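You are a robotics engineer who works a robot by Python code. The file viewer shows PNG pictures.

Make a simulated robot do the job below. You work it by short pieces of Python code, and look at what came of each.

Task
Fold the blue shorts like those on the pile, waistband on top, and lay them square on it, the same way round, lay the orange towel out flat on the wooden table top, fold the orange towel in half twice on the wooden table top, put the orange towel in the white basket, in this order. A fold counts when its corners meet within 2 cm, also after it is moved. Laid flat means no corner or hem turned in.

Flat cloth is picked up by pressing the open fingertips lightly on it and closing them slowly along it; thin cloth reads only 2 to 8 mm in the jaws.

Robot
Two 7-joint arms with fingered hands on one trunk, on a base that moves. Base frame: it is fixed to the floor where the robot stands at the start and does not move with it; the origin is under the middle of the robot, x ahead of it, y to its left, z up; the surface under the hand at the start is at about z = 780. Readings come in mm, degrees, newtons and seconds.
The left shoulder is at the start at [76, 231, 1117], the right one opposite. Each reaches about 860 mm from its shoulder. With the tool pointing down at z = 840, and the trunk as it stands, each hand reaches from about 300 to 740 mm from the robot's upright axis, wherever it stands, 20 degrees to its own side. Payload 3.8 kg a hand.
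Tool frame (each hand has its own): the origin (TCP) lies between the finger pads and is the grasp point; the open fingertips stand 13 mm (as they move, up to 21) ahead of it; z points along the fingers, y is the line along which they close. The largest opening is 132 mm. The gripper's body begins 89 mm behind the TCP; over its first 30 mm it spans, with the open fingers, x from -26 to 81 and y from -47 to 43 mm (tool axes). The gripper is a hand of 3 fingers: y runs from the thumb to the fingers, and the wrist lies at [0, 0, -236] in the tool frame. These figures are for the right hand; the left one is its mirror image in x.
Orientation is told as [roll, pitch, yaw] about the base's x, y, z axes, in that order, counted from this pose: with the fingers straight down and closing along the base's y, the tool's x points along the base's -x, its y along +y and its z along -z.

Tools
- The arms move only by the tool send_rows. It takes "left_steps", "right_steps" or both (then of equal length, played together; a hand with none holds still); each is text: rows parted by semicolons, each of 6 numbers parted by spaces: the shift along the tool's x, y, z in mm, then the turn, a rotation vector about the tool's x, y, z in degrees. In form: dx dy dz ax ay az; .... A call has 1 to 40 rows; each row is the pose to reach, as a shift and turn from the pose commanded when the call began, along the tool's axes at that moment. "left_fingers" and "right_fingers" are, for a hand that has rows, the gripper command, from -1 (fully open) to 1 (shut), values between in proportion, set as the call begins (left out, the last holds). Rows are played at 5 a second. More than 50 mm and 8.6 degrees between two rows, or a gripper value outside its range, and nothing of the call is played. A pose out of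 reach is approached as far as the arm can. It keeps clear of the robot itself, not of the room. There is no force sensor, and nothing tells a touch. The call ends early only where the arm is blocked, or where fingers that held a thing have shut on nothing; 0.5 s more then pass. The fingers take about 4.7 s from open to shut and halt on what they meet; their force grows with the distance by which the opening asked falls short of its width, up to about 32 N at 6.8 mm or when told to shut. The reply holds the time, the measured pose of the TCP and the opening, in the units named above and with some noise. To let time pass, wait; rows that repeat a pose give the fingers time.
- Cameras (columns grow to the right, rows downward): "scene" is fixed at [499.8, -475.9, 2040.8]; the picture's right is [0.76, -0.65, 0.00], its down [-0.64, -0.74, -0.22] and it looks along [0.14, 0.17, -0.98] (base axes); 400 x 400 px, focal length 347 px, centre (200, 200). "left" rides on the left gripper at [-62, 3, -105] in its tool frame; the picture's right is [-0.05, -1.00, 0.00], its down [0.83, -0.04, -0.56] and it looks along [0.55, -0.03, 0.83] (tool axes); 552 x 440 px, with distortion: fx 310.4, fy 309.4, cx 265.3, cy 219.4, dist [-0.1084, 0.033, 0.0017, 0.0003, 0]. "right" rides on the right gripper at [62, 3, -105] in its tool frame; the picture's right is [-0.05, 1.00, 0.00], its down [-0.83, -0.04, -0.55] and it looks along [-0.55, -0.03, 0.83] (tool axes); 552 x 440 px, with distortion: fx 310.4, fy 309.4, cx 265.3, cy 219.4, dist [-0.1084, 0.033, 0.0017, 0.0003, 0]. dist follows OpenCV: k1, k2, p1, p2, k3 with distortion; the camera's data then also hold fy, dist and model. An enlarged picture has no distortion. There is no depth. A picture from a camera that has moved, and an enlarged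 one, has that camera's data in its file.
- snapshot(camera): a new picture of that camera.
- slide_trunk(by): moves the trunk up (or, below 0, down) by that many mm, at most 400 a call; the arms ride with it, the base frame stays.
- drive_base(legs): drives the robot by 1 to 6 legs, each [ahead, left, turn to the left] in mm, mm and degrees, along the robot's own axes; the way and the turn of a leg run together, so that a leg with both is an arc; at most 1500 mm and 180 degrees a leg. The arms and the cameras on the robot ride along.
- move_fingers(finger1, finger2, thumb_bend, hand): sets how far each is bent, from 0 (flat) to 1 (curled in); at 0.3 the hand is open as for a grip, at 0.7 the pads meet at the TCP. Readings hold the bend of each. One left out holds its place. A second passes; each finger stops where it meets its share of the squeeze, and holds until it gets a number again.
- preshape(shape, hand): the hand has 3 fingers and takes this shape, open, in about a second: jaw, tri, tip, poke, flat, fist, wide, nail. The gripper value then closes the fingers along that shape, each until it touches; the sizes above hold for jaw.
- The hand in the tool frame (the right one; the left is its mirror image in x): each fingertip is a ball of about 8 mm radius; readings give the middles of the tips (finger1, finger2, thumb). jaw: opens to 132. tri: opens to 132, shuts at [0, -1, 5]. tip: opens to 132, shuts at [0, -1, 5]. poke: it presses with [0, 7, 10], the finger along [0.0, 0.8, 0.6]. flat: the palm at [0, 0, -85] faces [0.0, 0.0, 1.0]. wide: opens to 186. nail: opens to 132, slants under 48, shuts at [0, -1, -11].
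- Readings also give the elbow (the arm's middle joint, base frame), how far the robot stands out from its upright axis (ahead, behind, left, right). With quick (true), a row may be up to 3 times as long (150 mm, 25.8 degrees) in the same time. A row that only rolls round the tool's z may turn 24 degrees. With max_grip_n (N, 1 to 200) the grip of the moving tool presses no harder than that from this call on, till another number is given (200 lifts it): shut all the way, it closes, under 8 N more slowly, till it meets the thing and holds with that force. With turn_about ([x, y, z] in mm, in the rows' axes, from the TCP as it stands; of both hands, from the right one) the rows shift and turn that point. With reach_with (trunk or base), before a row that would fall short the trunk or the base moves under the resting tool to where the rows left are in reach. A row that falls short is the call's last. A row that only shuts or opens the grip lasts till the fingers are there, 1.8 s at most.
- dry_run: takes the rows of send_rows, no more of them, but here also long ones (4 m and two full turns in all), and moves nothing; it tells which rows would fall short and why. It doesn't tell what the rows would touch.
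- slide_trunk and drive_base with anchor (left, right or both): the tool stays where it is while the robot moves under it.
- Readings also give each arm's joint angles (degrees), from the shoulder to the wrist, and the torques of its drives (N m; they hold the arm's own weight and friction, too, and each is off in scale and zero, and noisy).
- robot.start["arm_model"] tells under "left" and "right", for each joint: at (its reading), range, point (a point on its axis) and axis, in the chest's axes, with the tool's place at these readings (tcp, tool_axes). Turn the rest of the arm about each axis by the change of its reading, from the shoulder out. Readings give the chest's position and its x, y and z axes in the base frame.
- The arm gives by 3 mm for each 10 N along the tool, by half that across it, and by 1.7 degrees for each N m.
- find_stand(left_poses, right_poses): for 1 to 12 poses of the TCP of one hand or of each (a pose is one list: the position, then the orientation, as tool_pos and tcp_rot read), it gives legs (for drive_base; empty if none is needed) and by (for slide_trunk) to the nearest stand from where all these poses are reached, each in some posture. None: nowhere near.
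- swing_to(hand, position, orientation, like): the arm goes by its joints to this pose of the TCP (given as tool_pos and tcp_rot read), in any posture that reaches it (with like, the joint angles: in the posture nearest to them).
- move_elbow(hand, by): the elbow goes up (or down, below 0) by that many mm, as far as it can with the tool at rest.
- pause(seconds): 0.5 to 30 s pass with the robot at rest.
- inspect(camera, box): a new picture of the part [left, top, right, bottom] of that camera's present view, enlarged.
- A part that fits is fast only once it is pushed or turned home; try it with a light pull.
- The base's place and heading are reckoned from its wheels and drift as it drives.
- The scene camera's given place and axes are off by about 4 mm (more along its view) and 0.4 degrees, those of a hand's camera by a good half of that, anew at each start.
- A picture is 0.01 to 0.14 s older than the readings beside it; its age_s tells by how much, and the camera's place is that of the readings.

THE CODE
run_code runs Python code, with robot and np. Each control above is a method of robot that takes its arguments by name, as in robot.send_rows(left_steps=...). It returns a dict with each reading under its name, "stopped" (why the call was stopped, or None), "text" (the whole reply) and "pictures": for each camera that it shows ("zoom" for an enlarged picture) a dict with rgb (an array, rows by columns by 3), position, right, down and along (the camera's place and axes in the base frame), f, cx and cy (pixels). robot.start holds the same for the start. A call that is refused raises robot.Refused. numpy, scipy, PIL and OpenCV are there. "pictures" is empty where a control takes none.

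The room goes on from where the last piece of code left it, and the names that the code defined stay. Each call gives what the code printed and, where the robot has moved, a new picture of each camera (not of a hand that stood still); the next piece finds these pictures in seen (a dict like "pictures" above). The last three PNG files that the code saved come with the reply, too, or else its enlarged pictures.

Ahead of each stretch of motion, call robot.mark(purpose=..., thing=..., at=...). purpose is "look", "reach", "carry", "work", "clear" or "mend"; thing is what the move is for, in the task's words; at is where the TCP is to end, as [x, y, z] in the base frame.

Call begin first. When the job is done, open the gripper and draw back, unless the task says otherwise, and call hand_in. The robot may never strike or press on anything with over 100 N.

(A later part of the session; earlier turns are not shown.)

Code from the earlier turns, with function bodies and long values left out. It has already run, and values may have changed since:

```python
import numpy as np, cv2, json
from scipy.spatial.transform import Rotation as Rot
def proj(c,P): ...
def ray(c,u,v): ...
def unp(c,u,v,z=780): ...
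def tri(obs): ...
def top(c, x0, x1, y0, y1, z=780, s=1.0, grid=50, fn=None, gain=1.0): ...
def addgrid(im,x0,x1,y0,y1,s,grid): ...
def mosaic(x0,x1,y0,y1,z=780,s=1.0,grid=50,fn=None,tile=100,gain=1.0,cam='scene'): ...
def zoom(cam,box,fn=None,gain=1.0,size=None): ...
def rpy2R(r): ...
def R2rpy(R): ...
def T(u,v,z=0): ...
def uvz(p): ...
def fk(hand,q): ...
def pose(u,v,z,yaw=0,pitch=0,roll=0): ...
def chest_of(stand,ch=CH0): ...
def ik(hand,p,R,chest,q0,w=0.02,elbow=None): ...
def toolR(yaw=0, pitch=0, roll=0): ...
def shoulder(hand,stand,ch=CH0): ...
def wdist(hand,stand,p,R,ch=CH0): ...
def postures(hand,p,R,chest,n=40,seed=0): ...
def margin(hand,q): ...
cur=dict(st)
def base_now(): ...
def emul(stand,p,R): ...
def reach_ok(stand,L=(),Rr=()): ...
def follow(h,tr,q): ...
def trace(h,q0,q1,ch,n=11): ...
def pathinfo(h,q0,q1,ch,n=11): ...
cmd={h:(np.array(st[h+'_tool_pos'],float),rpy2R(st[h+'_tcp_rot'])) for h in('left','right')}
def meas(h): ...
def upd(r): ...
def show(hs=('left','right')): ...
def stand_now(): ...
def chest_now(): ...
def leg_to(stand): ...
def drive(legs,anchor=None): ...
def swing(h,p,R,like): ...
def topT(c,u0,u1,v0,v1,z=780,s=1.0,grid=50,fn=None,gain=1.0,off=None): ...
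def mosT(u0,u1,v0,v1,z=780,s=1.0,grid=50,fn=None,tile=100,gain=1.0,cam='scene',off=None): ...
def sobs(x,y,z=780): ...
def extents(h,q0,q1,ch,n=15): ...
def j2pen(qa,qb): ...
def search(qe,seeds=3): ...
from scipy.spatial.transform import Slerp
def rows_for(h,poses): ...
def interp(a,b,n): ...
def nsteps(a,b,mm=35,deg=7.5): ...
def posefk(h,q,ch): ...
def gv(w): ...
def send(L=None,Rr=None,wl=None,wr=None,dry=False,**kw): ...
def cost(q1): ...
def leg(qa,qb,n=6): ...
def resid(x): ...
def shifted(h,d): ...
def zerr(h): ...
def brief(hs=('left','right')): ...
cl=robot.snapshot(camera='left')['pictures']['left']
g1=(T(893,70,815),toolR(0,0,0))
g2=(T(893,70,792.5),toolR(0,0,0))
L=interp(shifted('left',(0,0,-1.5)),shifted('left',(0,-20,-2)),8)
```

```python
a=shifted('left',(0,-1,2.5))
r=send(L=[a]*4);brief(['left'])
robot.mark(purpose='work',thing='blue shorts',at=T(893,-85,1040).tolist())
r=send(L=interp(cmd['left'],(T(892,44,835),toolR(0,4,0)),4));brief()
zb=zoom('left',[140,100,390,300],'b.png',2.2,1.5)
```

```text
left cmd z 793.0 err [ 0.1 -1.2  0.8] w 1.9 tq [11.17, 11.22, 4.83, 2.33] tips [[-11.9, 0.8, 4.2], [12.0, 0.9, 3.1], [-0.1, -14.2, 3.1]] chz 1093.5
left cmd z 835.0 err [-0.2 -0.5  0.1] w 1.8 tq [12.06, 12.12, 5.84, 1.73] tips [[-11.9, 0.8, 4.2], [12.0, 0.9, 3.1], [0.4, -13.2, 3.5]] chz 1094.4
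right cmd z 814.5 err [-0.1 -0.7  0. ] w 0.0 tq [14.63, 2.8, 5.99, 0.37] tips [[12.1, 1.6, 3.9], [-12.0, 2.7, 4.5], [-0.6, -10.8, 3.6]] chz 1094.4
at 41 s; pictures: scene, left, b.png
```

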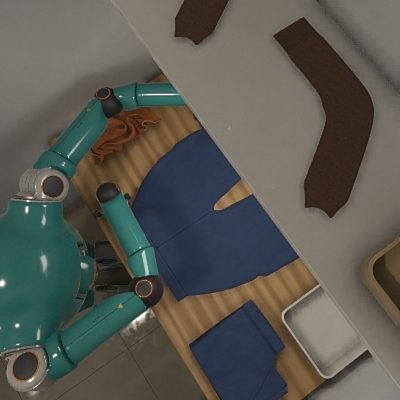

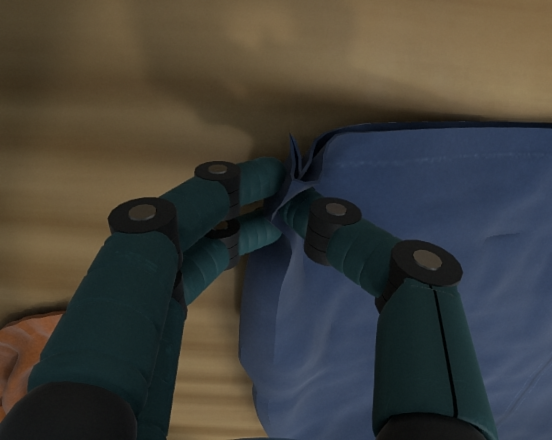

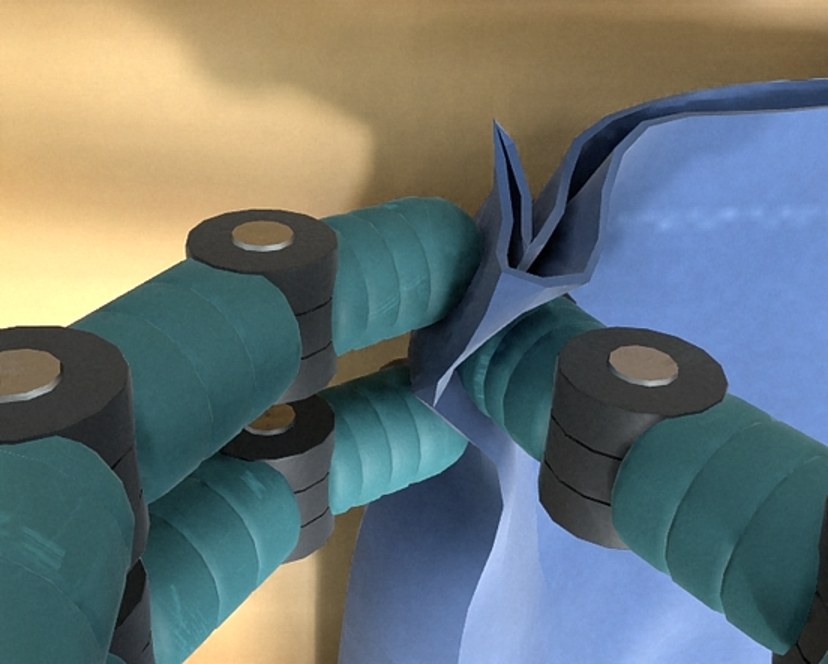

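```python
def path(h,wps,n):
    # smooth path through (u,v,z,yaw,pitch,roll) waypoints, starting at the commanded pose
    from scipy.interpolate import PchipInterpolator
    P=np.array([cmd[h][0]]+[T(*w[:3]) for w in wps]);Rs=[cmd[h][1]]+[toolR(*w[3:]) if len(w)==6 else w[3] for w in wps]
    k=np.arange(len(P)) if np.isscalar(n) else np.r_[0,np.cumsum(n)]
    N=n if np.isscalar(n) else int(k[-1]);t=np.arange(1,N+1)/N*k[-1]
    pp=PchipInterpolator(k,P)(t);rr=Slerp(k,Rot.from_matrix(Rs))(np.minimum(t,k[-1])).as_matrix()
    return list(zip(pp,rr))
robot.mark(purpose='work',thing='blue shorts',at=T(888,-280,953).tolist())
L=path('left',[(890,15,895,0,10,0),(888,-32,950,0,16,0)],[4,4]);Rr=path('right',[(471,-76,845,0,0,0),(472,-98,872,0,0,0)],[4,4])
send(L=L,Rr=Rr,dry=True)
r=send(L=L,Rr=Rr);show()
```

```text
every row is in reach
left fingertips at the last pose, as now bent (base frame): [[891.0, -134.0, 949.0], [868.0, -131.0, 944.0], [878.0, -145.0, 947.0]]
right fingertips at the last pose, as now bent (base frame): [[446.0, -147.0, 868.0], [470.0, -149.0, 867.0], [457.0, -162.0, 869.0]]
t 42.8 stopped None base [132.2, -135.1, -37.8] chest [161.6, -154.6, 1094.2]
left uvz [887.7 -32.1 949.9] err [-0.3 -0.1 -0.1] 0.2 w 1.7 q [76.0, 77.0, -27.0, 84.0, 70.0, -101.0, 140.0] elb [ 634.  176. 1076.]
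   tips [[-11.9, 0.8, 4.2], [12.0, 0.9, 3.1], [0.4, -13.2, 3.5]] tq [13.19, 10.19, 6.29, 2.18, -0.32, 0.29, 0.03]
right uvz [471.9 -98.6 872.1] err [-0.1 -0.6  0.1] 0.2 w 0.0 q [121.0, 6.0, -75.0, 96.0, 92.0, -89.0, -5.0] elb [ 419. -393. 1114.]
   tips [[12.1, 1.6, 3.9], [-12.0, 2.7, 4.5], [-0.6, -10.8, 3.6]] tq [15.57, 3.2, 5.99, -0.36, 0.22, 0.03, -0.05]
at 43 s; pictures: scene, right, left
```

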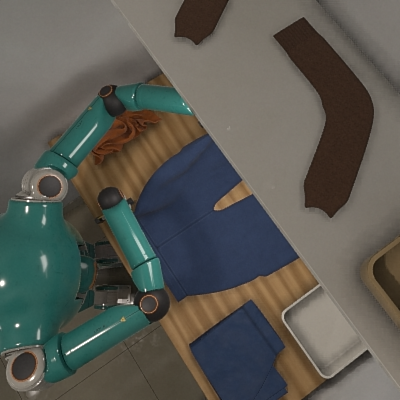

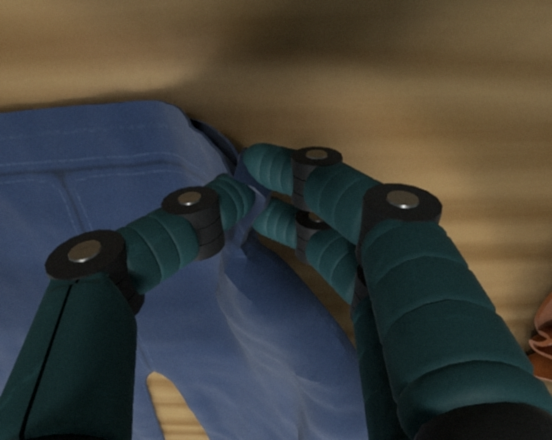

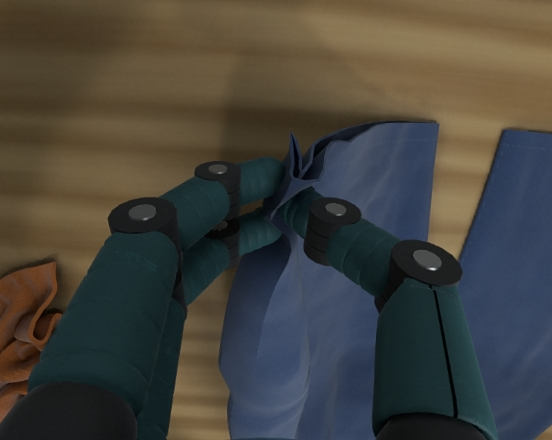

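```python
def heading():
    ax=np.array(cur['chest axes'][1]);return np.degrees(np.arctan2(-ax[0],ax[1]))
def ride(du,dv,turn=0):
    Rb=Rot.from_euler('z',heading()+turn/2,degrees=True).as_matrix();w=Rb.T@T(du,dv)/np.sinc(np.radians(turn)/2/np.pi)
    before={h:meas(h) for h in cmd}
    r=upd(robot.drive_base(legs=[[float(w[0]),float(w[1]),float(turn)]]))
    for h in cmd: cmd[h]=meas(h)
    return r
print(heading())
r=ride(0,-250);show()
```

```text
-37.5528719682632
t 46.1 stopped None base [106.4, -380.0, -37.6] chest [133.5, -400.8, 1094.5]
left uvz [ 887.8 -279.4  950.1] err [0. 0. 0.] 0.0 w 1.7 q [76.0, 77.0, -27.0, 84.0, 70.0, -101.0, 140.0] elb [ 633.  -72. 1076.]
   tips [[-11.9, 0.8, 4.2], [12.0, 0.9, 3.1], [0.4, -13.2, 3.5]] tq [12.46, 9.94, 6.54, 1.87, -0.24, 0.39, 0.06]
right uvz [ 472.1 -345.9  872.1] err [0. 0. 0.] 0.0 w 0.0 q [121.0, 6.0, -75.0, 96.0, 92.0, -89.0, -5.0] elb [ 419. -641. 1114.]
   tips [[12.1, 1.6, 3.9], [-12.0, 2.7, 4.5], [-0.6, -10.8, 3.6]] tq [15.6, 2.96, 5.74, -0.47, 0.2, -0.01, 0.02]
at 46 s; pictures: scene, right, left
```

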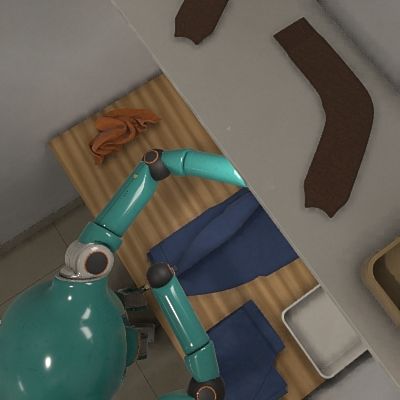

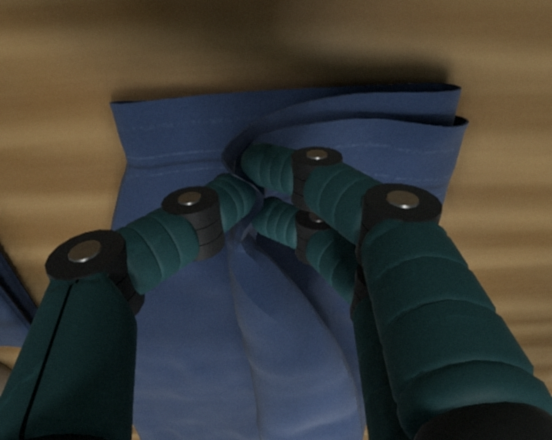

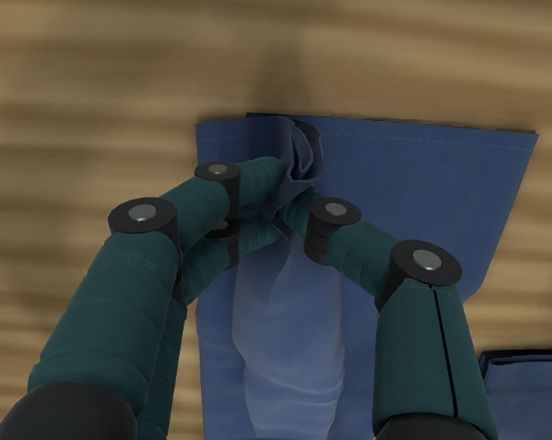

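```python
C1=dict(seen)
mosT(600,1000,-620,-130,z=785,s=2.2,fn='a.png',gain=1.8,cam='left',tile=200,grid=50)
mosT(400,640,-500,-170,z=787,s=3.2,fn='b.png',gain=2.2,cam='right',tile=200,grid=20)
z=zoom('left',[180,95,340,200],'c.png',2.2,2)
```

```text
at 47 s; pictures: a.png, b.png, c.png
```

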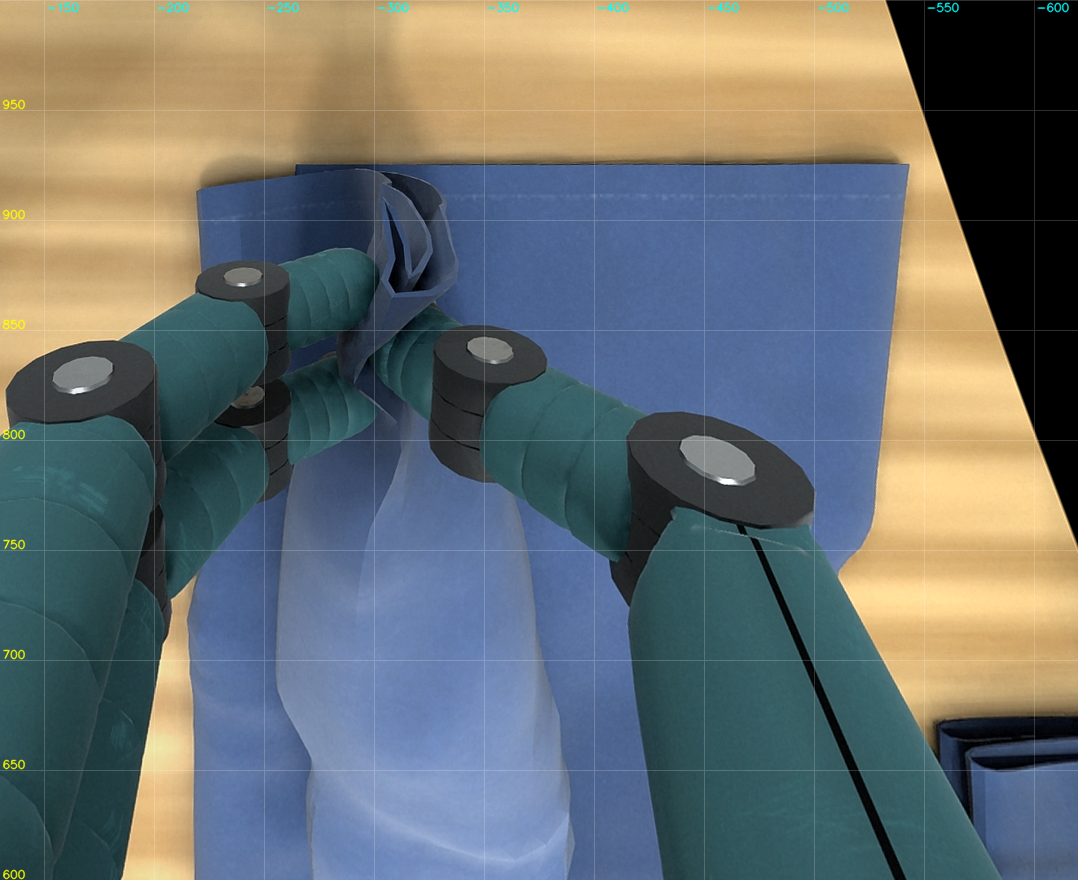

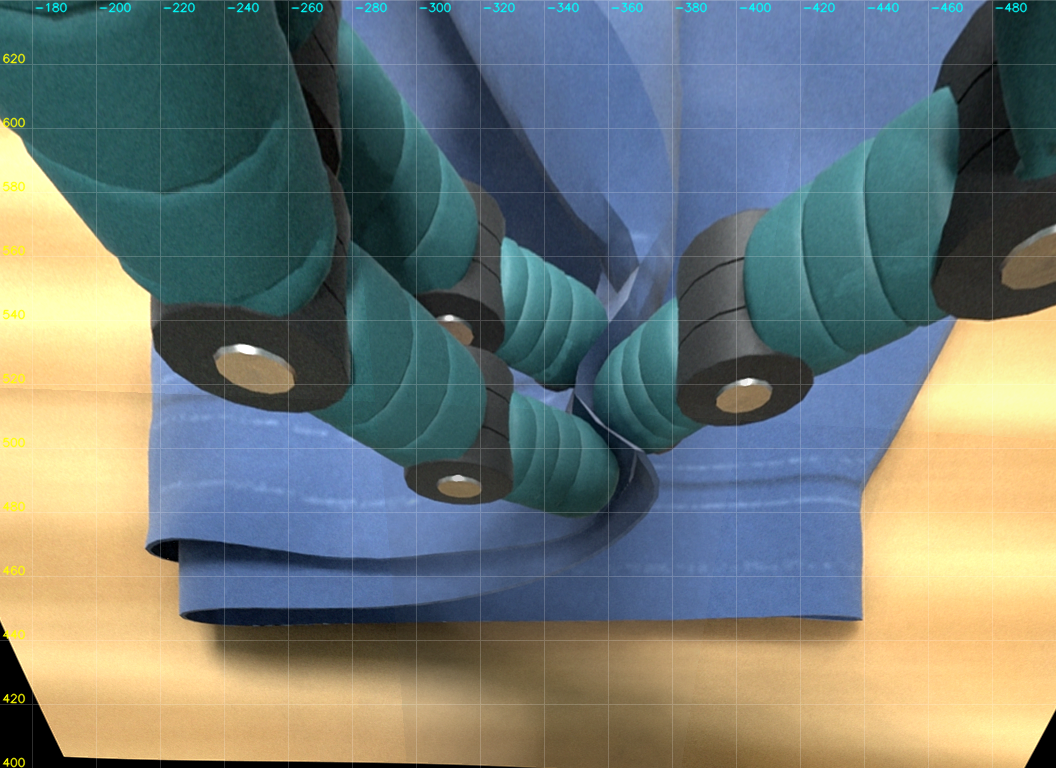

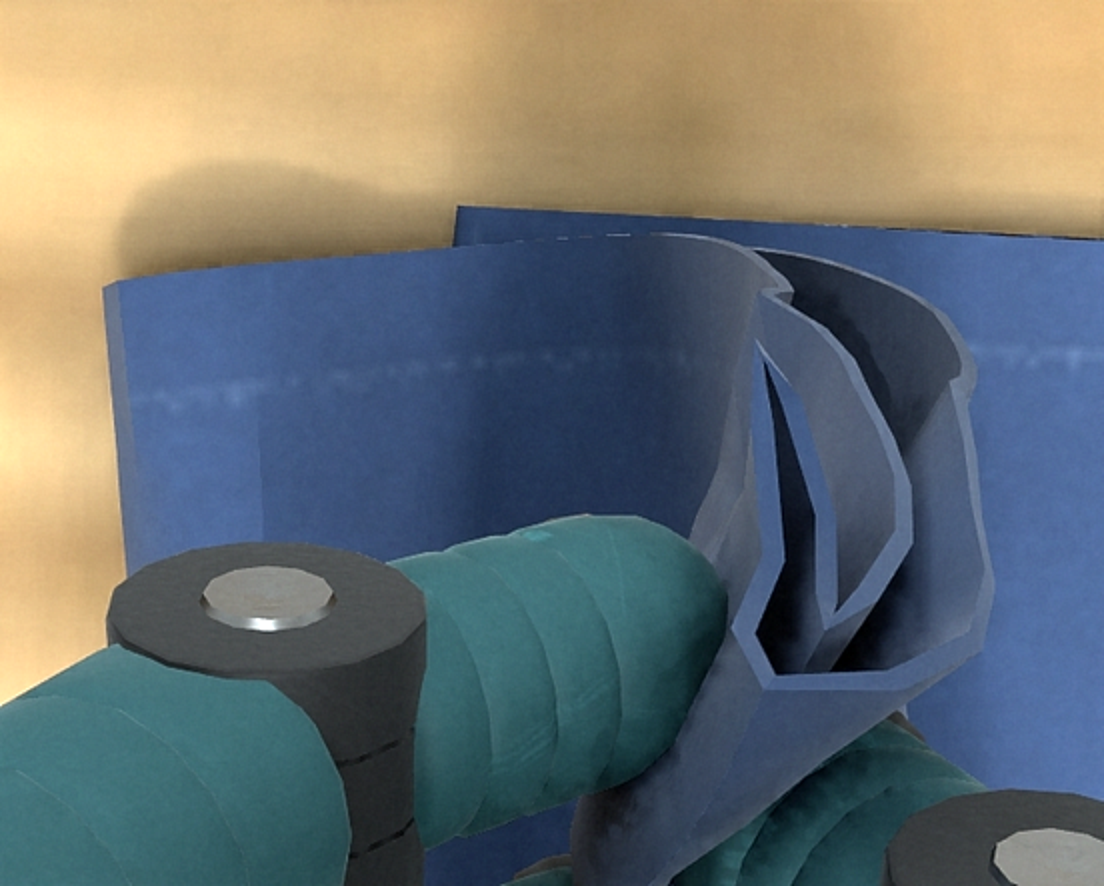

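```python
robot.mark(purpose='work',thing='blue shorts',at=T(899,-494,812).tolist())
L=path('left',[(892,-365,922,-3,19,0),(897,-445,868,-5,21,0),(899,-492,816,-5,22,0)],[4,5,6])
Rr=path('right',[(471,-372,862,0,0,7),(470,-398,838,0,0,15),(469,-414,810,0,0,22)],[4,5,6])
send(L=L,Rr=Rr,dry=True)
r=send(L=L,Rr=Rr);show()
```

```text
every row is in reach
left fingertips at the last pose, as now bent (base frame): [[850.0, -594.0, 817.0], [828.0, -589.0, 809.0], [836.0, -604.0, 813.0]]
right fingertips at the last pose, as now bent (base frame): [[407.0, -460.0, 807.0], [431.0, -462.0, 806.0], [418.0, -474.0, 803.0]]
t 50.0 stopped None base [106.3, -380.4, -37.6] chest [133.4, -401.8, 1094.1]
left uvz [ 899.1 -493.   816.5] err [ 0.1 -1.   0.5] 0.3 w 1.7 q [86.0, 45.0, -44.0, 64.0, 47.0, -87.0, 146.0] elb [ 648. -243. 1007.]
   tips [[-11.9, 0.8, 4.2], [12.0, 0.9, 3.1], [0.4, -13.2, 3.5]] tq [17.38, 6.41, 5.71, 3.61, -0.68, 0.56, 0.08]
right uvz [ 468.7 -414.3  810.1] err [-0.3 -0.3  0.1] 0.2 w 0.0 q [99.0, 28.0, -74.0, 112.0, 83.0, -71.0, -17.0] elb [ 360. -782. 1024.]
   tips [[12.1, 1.6, 3.9], [-12.0, 2.7, 4.5], [1.0, -10.2, 3.5]] tq [15.29, 2.09, 5.46, 1.27, 0.49, 0.3, -0.04]
at 50 s; pictures: scene, right, left
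```

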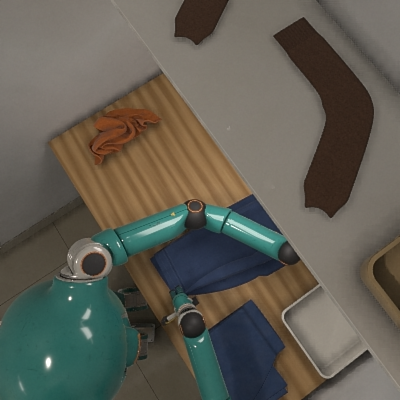

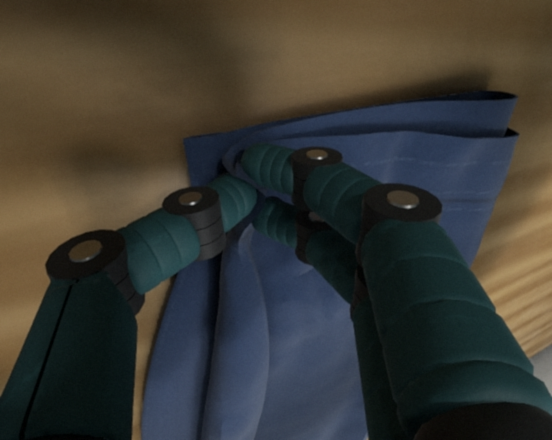

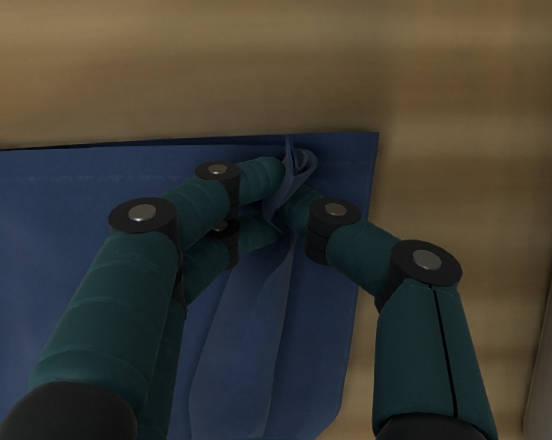

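```python
C2=dict(seen)
mosT(400,950,-640,-170,z=788,s=1.8,fn='a.png',gain=1.9,tile=80)
mosT(400,760,-580,-170,z=788,s=2.5,fn='b.png',gain=2.2,cam='right',tile=200,grid=20)
mosT(640,980,-620,-260,z=787,s=2.6,fn='c.png',gain=2.2,cam='left',tile=200,grid=20)
```

```text
at 50 s; pictures: a.png, b.png, c.png
```

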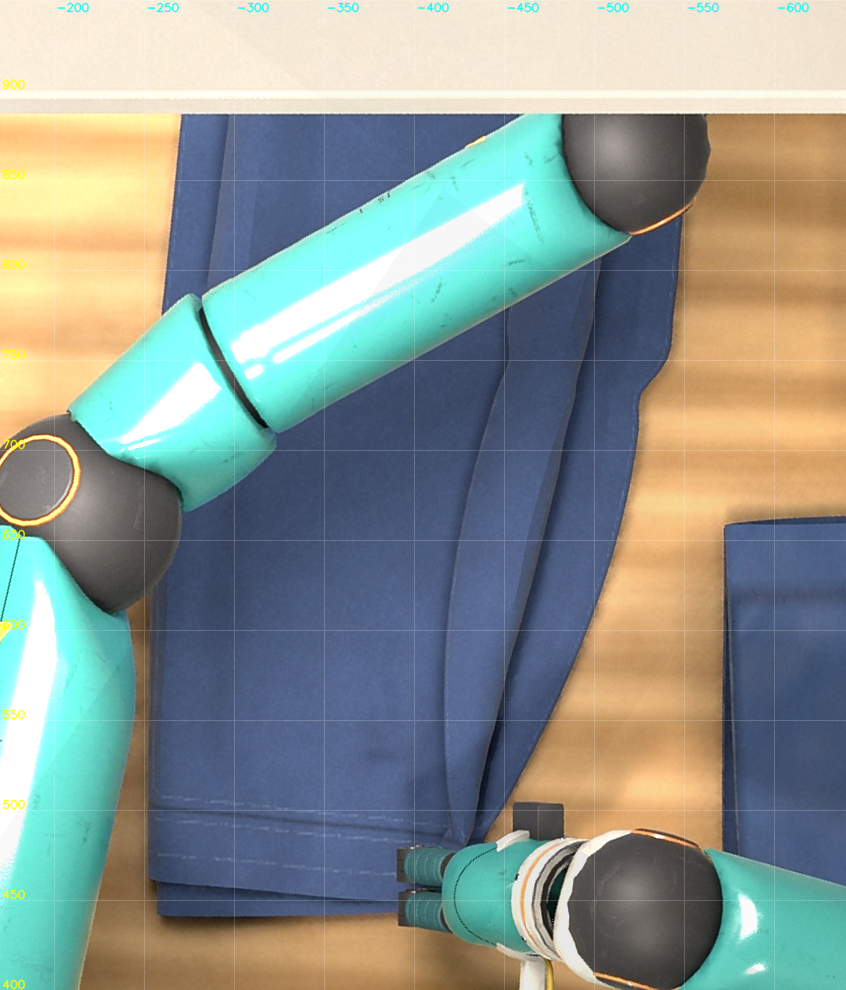

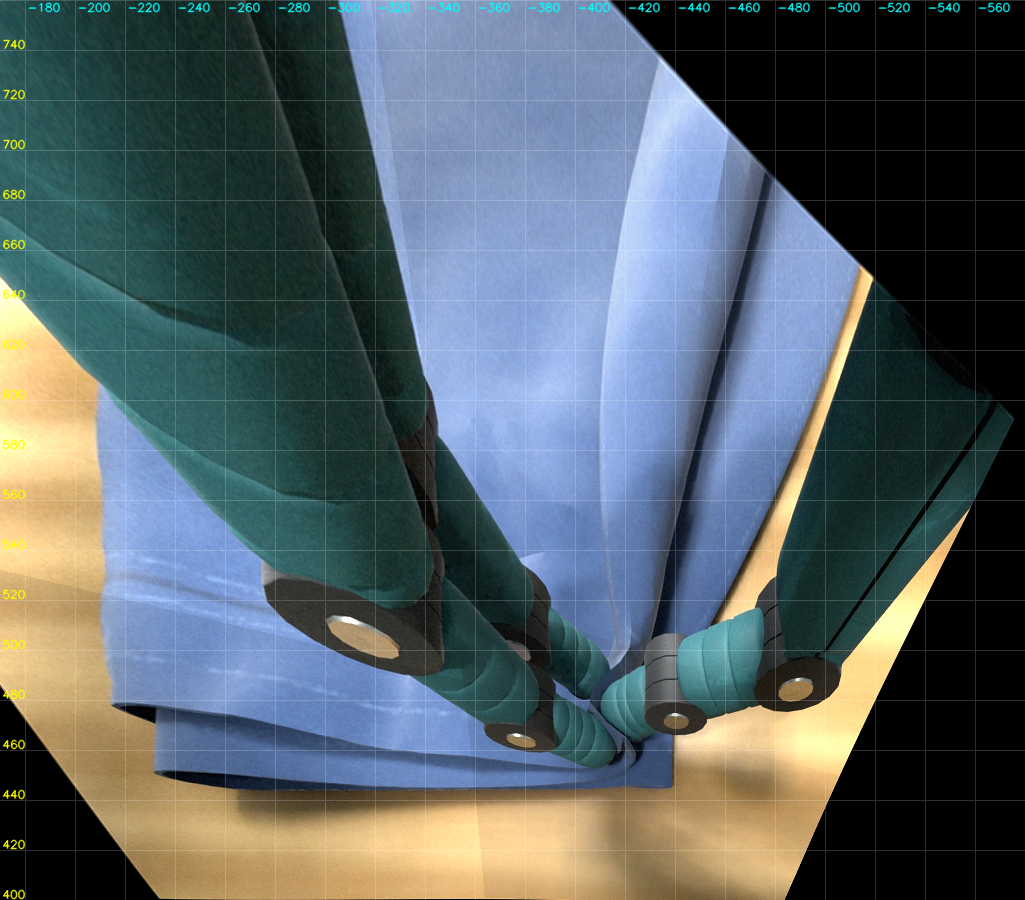

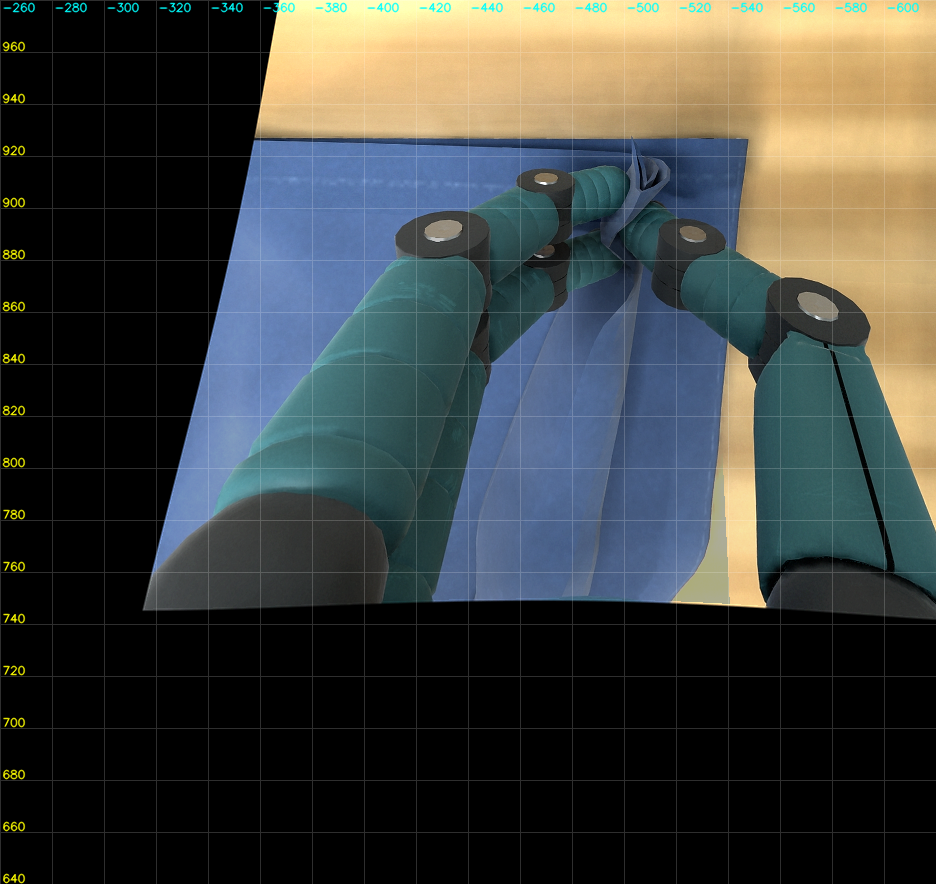

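```python
robot.mark(purpose='mend',thing='blue shorts',at=T(899,-468,812).tolist())
L=path('left',[(895,-390,900,-5,22,0),(890,-300,985,-5,22,0),(888,-250,1008,-5,22,0)],[5,4,3])
Rr=path('right',[(470,-372,862,0,0,15),(472,-332,912,0,0,10),(473,-308,930,0,0,8)],[5,4,3])
send(L=L,Rr=Rr,dry=True)
r=send(L=L,Rr=Rr);show()
```

```text
every row is in reach
left fingertips at the last pose, as now bent (base frame): [[866.0, -352.0, 1009.0], [844.0, -347.0, 1001.0], [852.0, -362.0, 1005.0]]
right fingertips at the last pose, as now bent (base frame): [[423.0, -356.0, 926.0], [447.0, -358.0, 925.0], [434.0, -370.0, 926.0]]
t 52.8 stopped None base [106.3, -380.3, -37.6] chest [133.3, -401.3, 1094.1]
left uvz [ 887.2 -250.3 1007.7] err [-0.8 -0.3 -0.3] 0.2 w 1.7 q [77.0, 84.0, -24.0, 89.0, 72.0, -101.0, 135.0] elb [ 620.  -45. 1106.]
   tips [[-11.9, 0.8, 4.2], [12.0, 0.9, 3.1], [0.4, -13.2, 3.5]] tq [11.74, 9.59, 6.48, 1.38, -0.46, 0.31, -0.06]
right uvz [ 472.5 -308.3  929.6] err [-0.5 -0.3 -0.4] 0.2 w 0.0 q [124.0, 5.0, -67.0, 95.0, 95.0, -87.0, -5.0] elb [ 419. -636. 1133.]
   tips [[12.1, 1.6, 3.9], [-12.0, 2.7, 4.5], [1.0, -10.2, 3.5]] tq [15.16, 3.66, 6.07, -0.49, 0.15, 0.15, 0.06]
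at 53 s; pictures: scene, right, left
```

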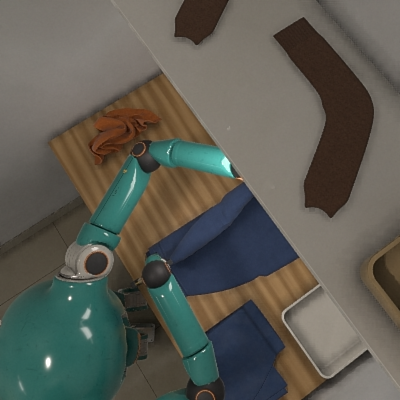

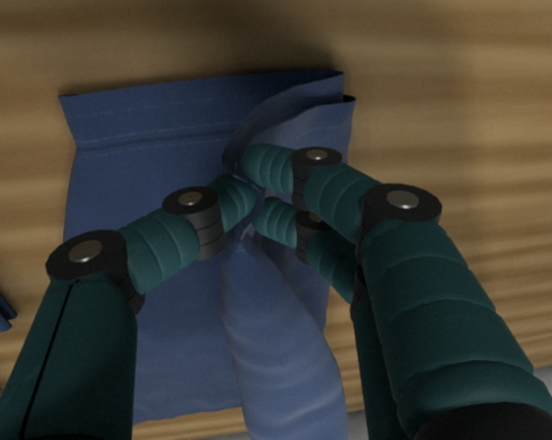

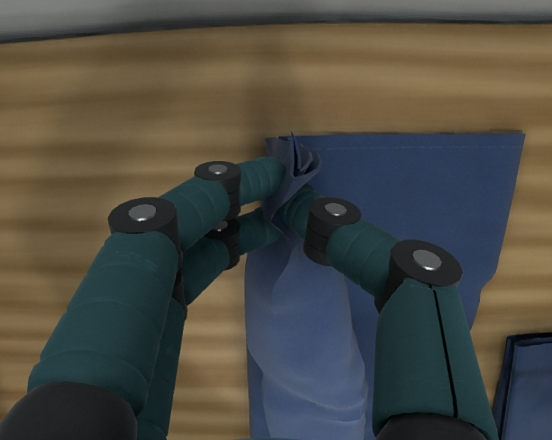

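```python
mosT(680,1000,-600,-170,z=785,s=2.5,fn='a.png',gain=2.0,cam='left',tile=200,grid=20)
z=zoom('left',[240,110,340,190],'b.png',2.5,2)
mosT(400,950,-640,-170,z=788,s=1.8,fn='c.png',gain=1.9,tile=80)
```

```text
at 54 s; pictures: a.png, b.png, c.png
```

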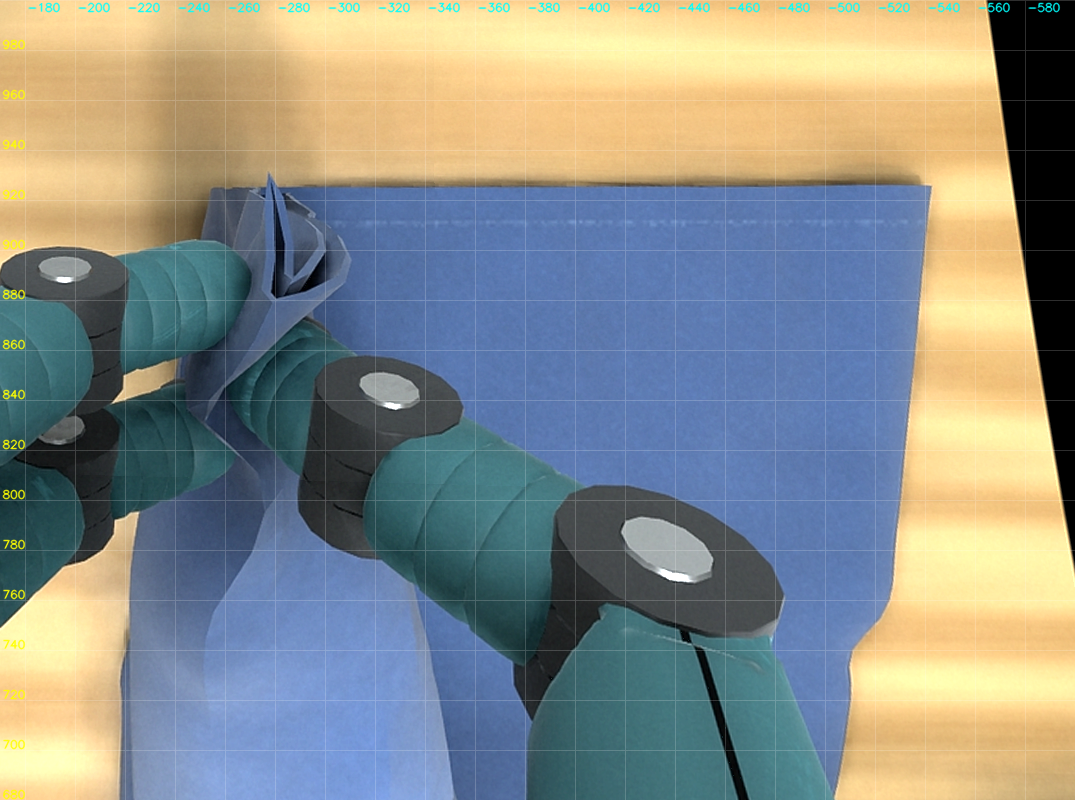

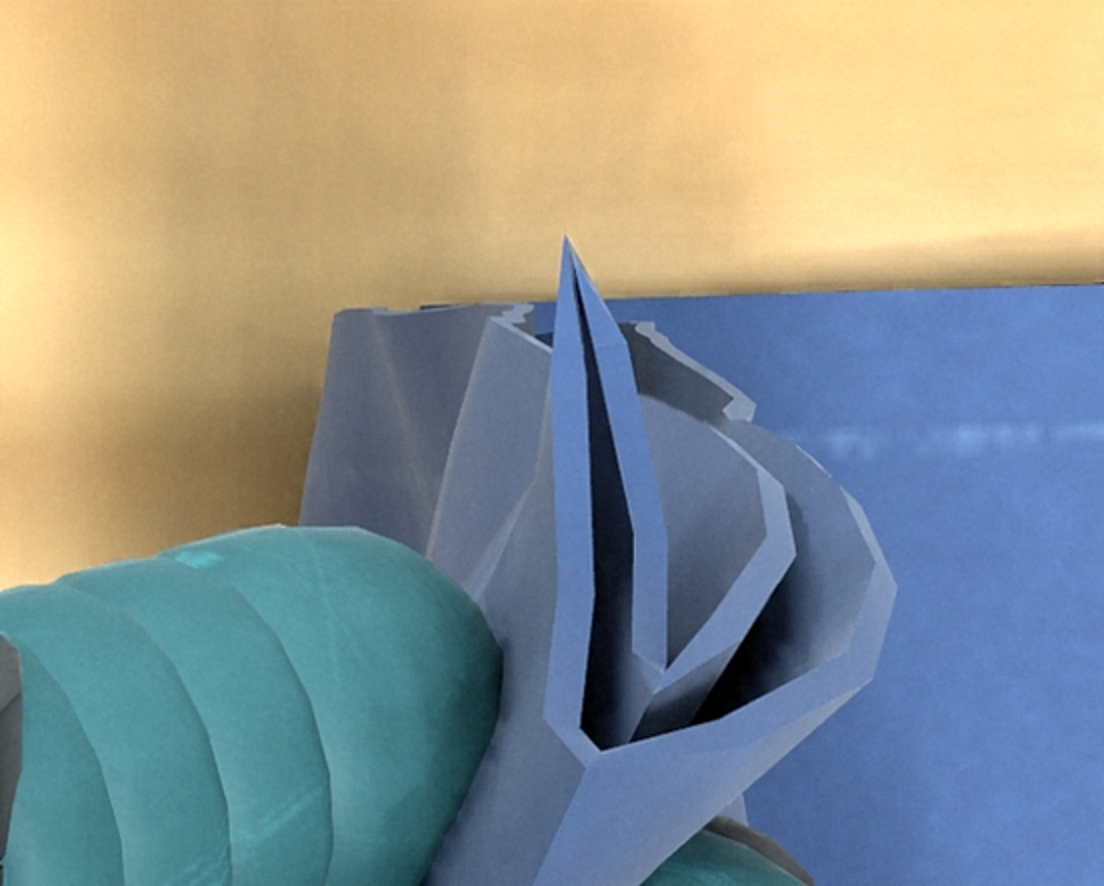

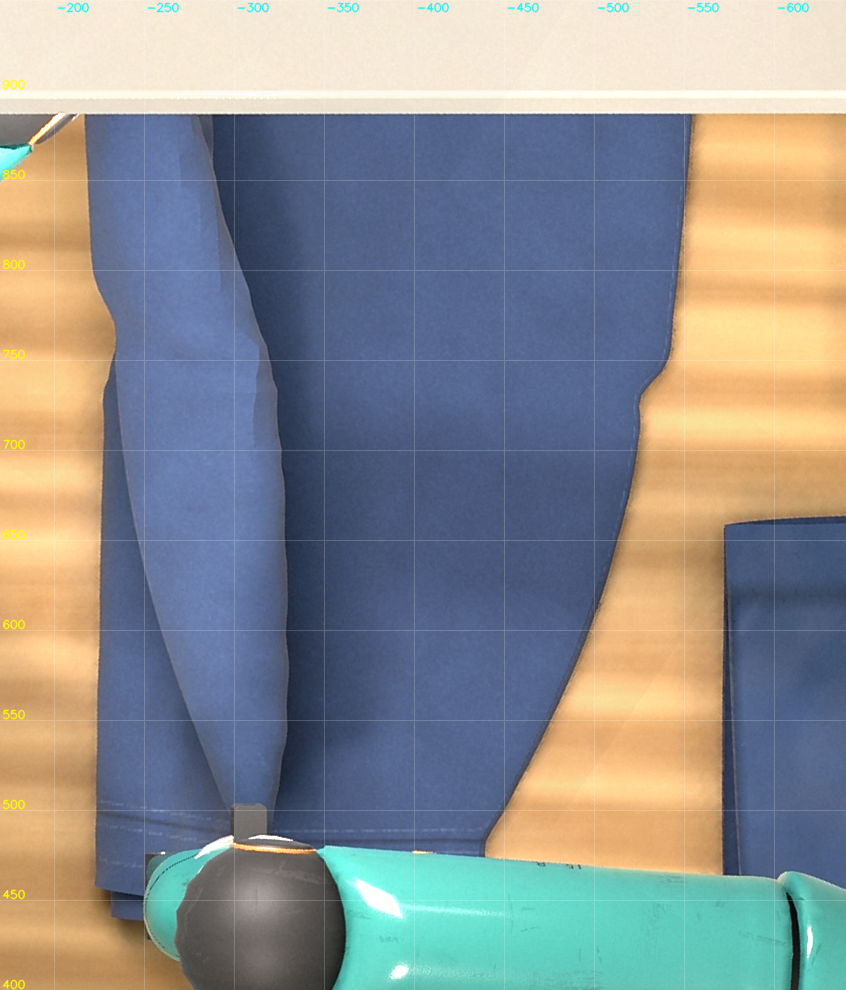

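```python
robot.mark(purpose='work',thing='blue shorts',at=T(900,-470,812).tolist())
L=path('left',[(892,-300,975,-5,22,0),(896,-375,910,-5,22,0),(899,-430,858,-5,22,0),(900,-466,818,-5,22,0)],[3,4,4,4])
Rr=path('right',[(472,-330,908,0,0,12),(471,-365,868,0,0,20),(470,-390,836,0,0,27),(469,-404,811,0,0,32)],[3,4,4,4])
send(L=L,Rr=Rr,dry=True)
r=send(L=L,Rr=Rr);show()
mosT(400,950,-640,-170,z=788,s=1.8,fn='c.png',gain=1.9,tile=80);
```

```text
every row is in reach
left fingertips at the last pose, as now bent (base frame): [[854.0, -568.0, 819.0], [832.0, -563.0, 811.0], [840.0, -578.0, 815.0]]
right fingertips at the last pose, as now bent (base frame): [[409.0, -450.0, 808.0], [433.0, -451.0, 808.0], [419.0, -462.0, 803.0]]
t 57.1 stopped None base [106.3, -380.4, -37.6] chest [133.2, -401.4, 1095.0]
left uvz [ 900.  -466.7  818.4] err [ 0.  -0.7  0.4] 0.3 w 1.7 q [83.0, 48.0, -41.0, 69.0, 47.0, -88.0, 146.0] elb [ 648. -219. 1003.]
   tips [[-11.9, 0.8, 4.2], [12.0, 0.9, 3.1], [0.4, -13.2, 3.5]] tq [16.6, 7.03, 5.66, 3.96, -0.54, 0.5, 0.08]
right uvz [ 469.2 -405.1  811. ] err [ 0.2 -1.1  0. ] 0.2 w 0.0 q [93.0, 30.0, -71.0, 113.0, 84.0, -65.0, -23.0] elb [ 339. -799.  997.]
   tips [[12.1, 1.6, 3.9], [-12.0, 2.7, 4.5], [1.0, -10.2, 3.5]] tq [15.48, 1.97, 5.21, 1.93, 0.3, 0.32, -0.02]
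at 57 s; pictures: scene, right, left, c.png
```

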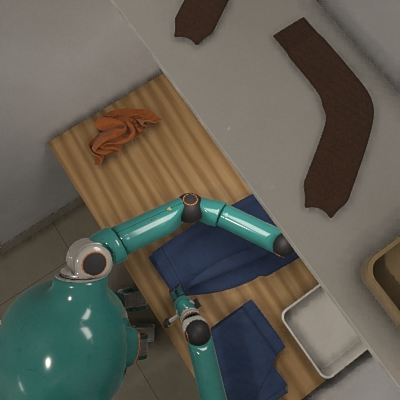

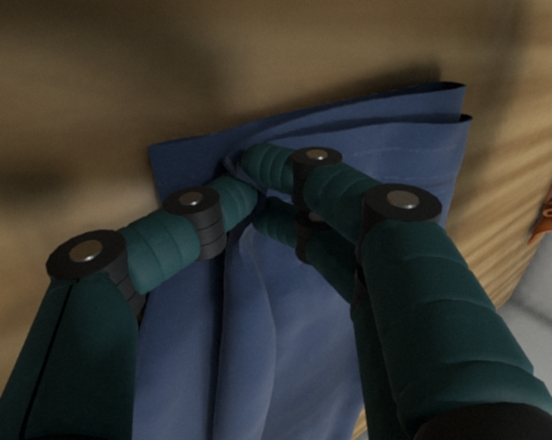

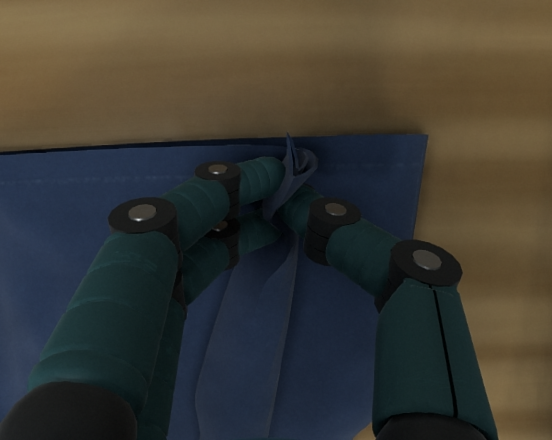

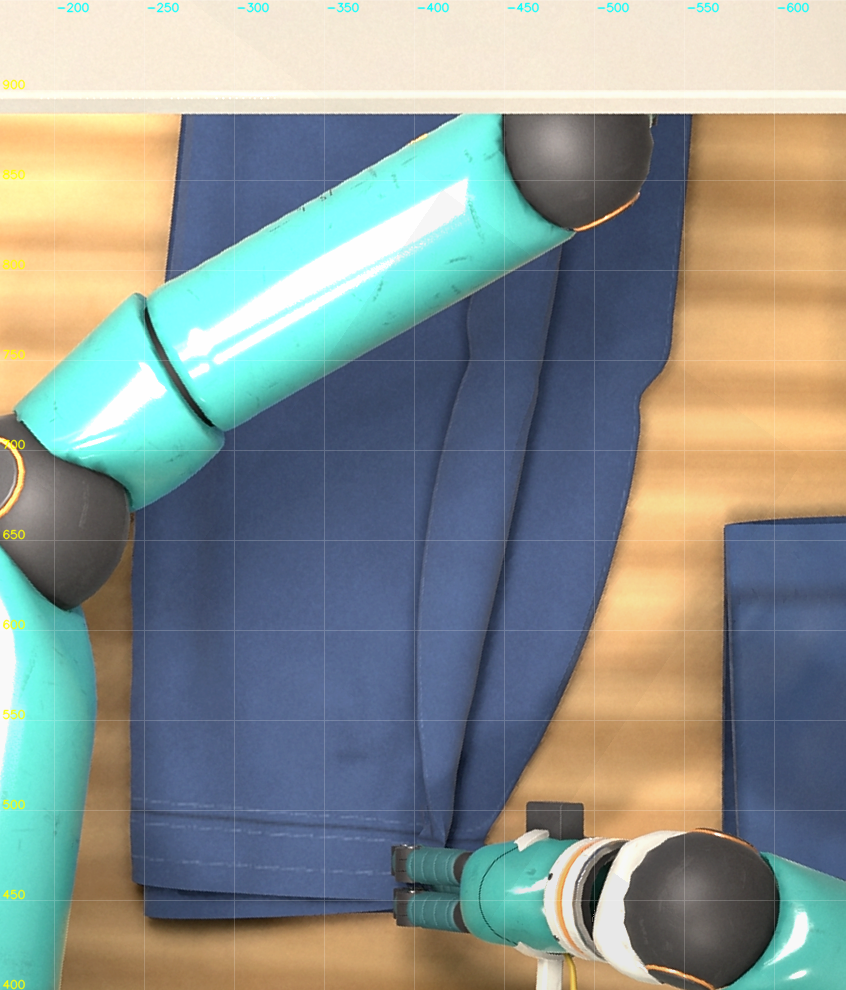

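```python
robot.mark(purpose='clear',thing='blue shorts',at=T(898,-490,813).tolist())
L=path('left',[(899,-472,812,-5,22,0),(898,-488,812,-5,22,0)],[3,4])
r=send(L=L,wl=40);show(['left'])
z=zoom('left',[160,90,440,330],'a.png',2.2,2)
```

```text
t 58.7 stopped None base [106.3, -380.3, -37.6] chest [133.4, -401.7, 1094.7]
left uvz [ 898.7 -488.7  811.7] err [ 0.7 -0.7 -0.3] 0.3 w 40.4 q [85.0, 45.0, -44.0, 65.0, 47.0, -87.0, 147.0] elb [ 647. -239. 1005.]
   tips [[-12.0, 27.7, 4.9], [11.6, 27.8, 5.2], [0.2, -29.0, 4.0]] tq [17.54, 6.19, 5.06, 3.37, -0.49, 0.24, 0.05]
at 59 s; pictures: scene, left, a.png
```

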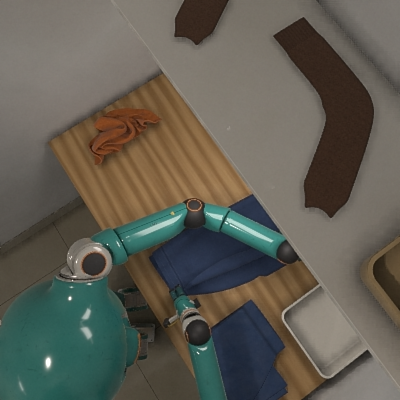

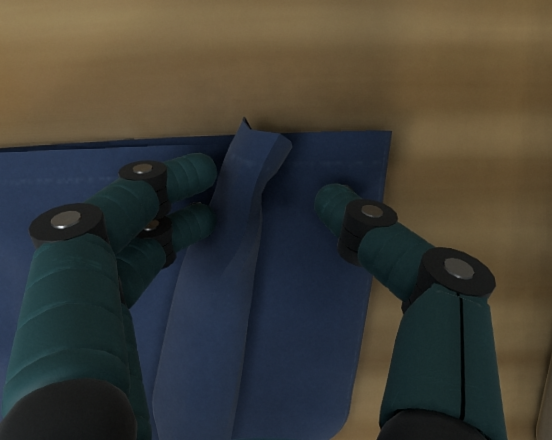

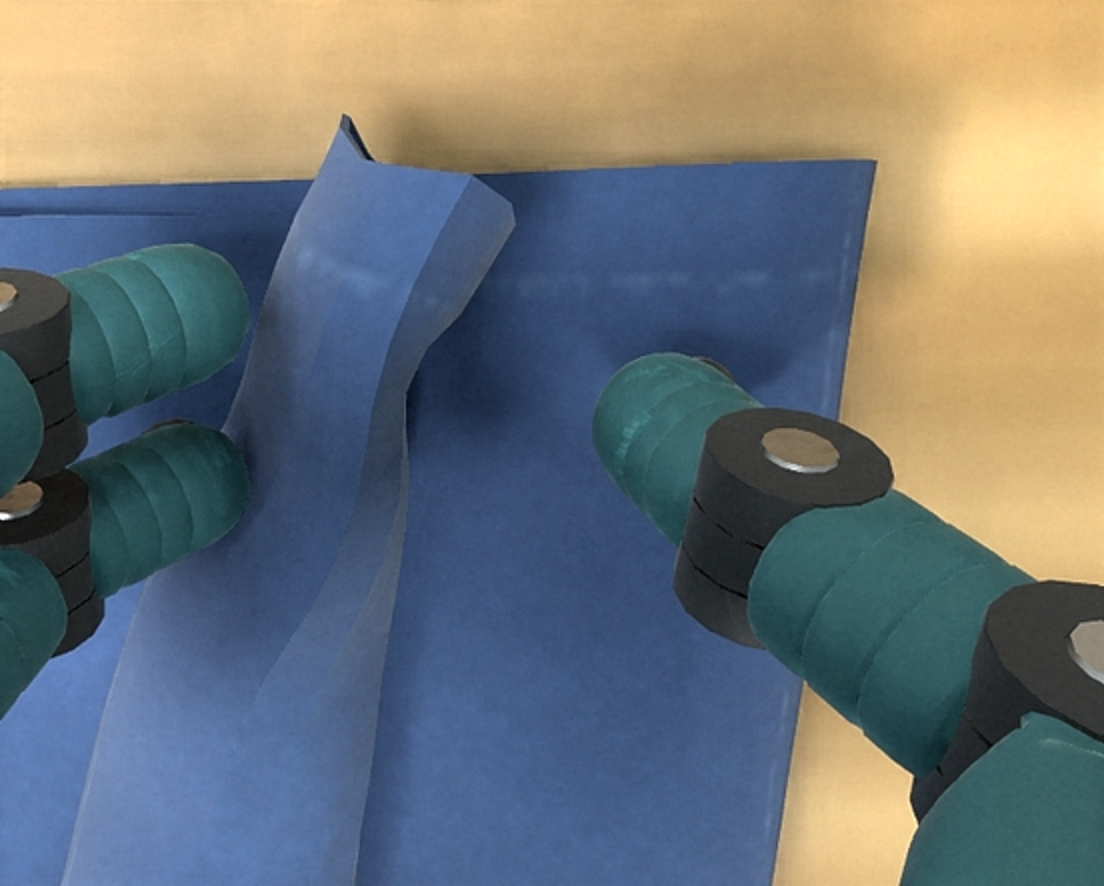

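```python
robot.mark(purpose='work',thing='blue shorts',at=T(893,-552,808).tolist())
L=path('left',[(897,-500,809,-5,22,0),(894,-550,808,-5,24,0)],[2,7])
send(L=L,dry=True)
r=send(L=L);show(['left'])
z=zoom('left',[100,90,380,330],'a.png',2.2,2)
```

```text
every row is in reach
left fingertips at the last pose, as now bent (base frame): [[844.0, -623.0, 809.0], [823.0, -619.0, 799.0], [822.0, -677.0, 803.0]]
t 61.0 stopped None base [106.3, -380.4, -37.6] chest [133.4, -401.6, 1094.6]
left uvz [ 894.4 -551.   807.4] err [ 0.4 -1.  -0.6] 0.2 w 40.1 q [91.0, 36.0, -46.0, 54.0, 43.0, -84.0, 147.0] elb [ 635. -301. 1009.]
   tips [[-12.0, 27.7, 4.9], [11.6, 27.8, 5.2], [0.2, -29.0, 4.0]] tq [17.95, 5.26, 4.25, 3.92, -0.45, 0.06, 0.06]
at 61 s; pictures: scene, left, a.png
```

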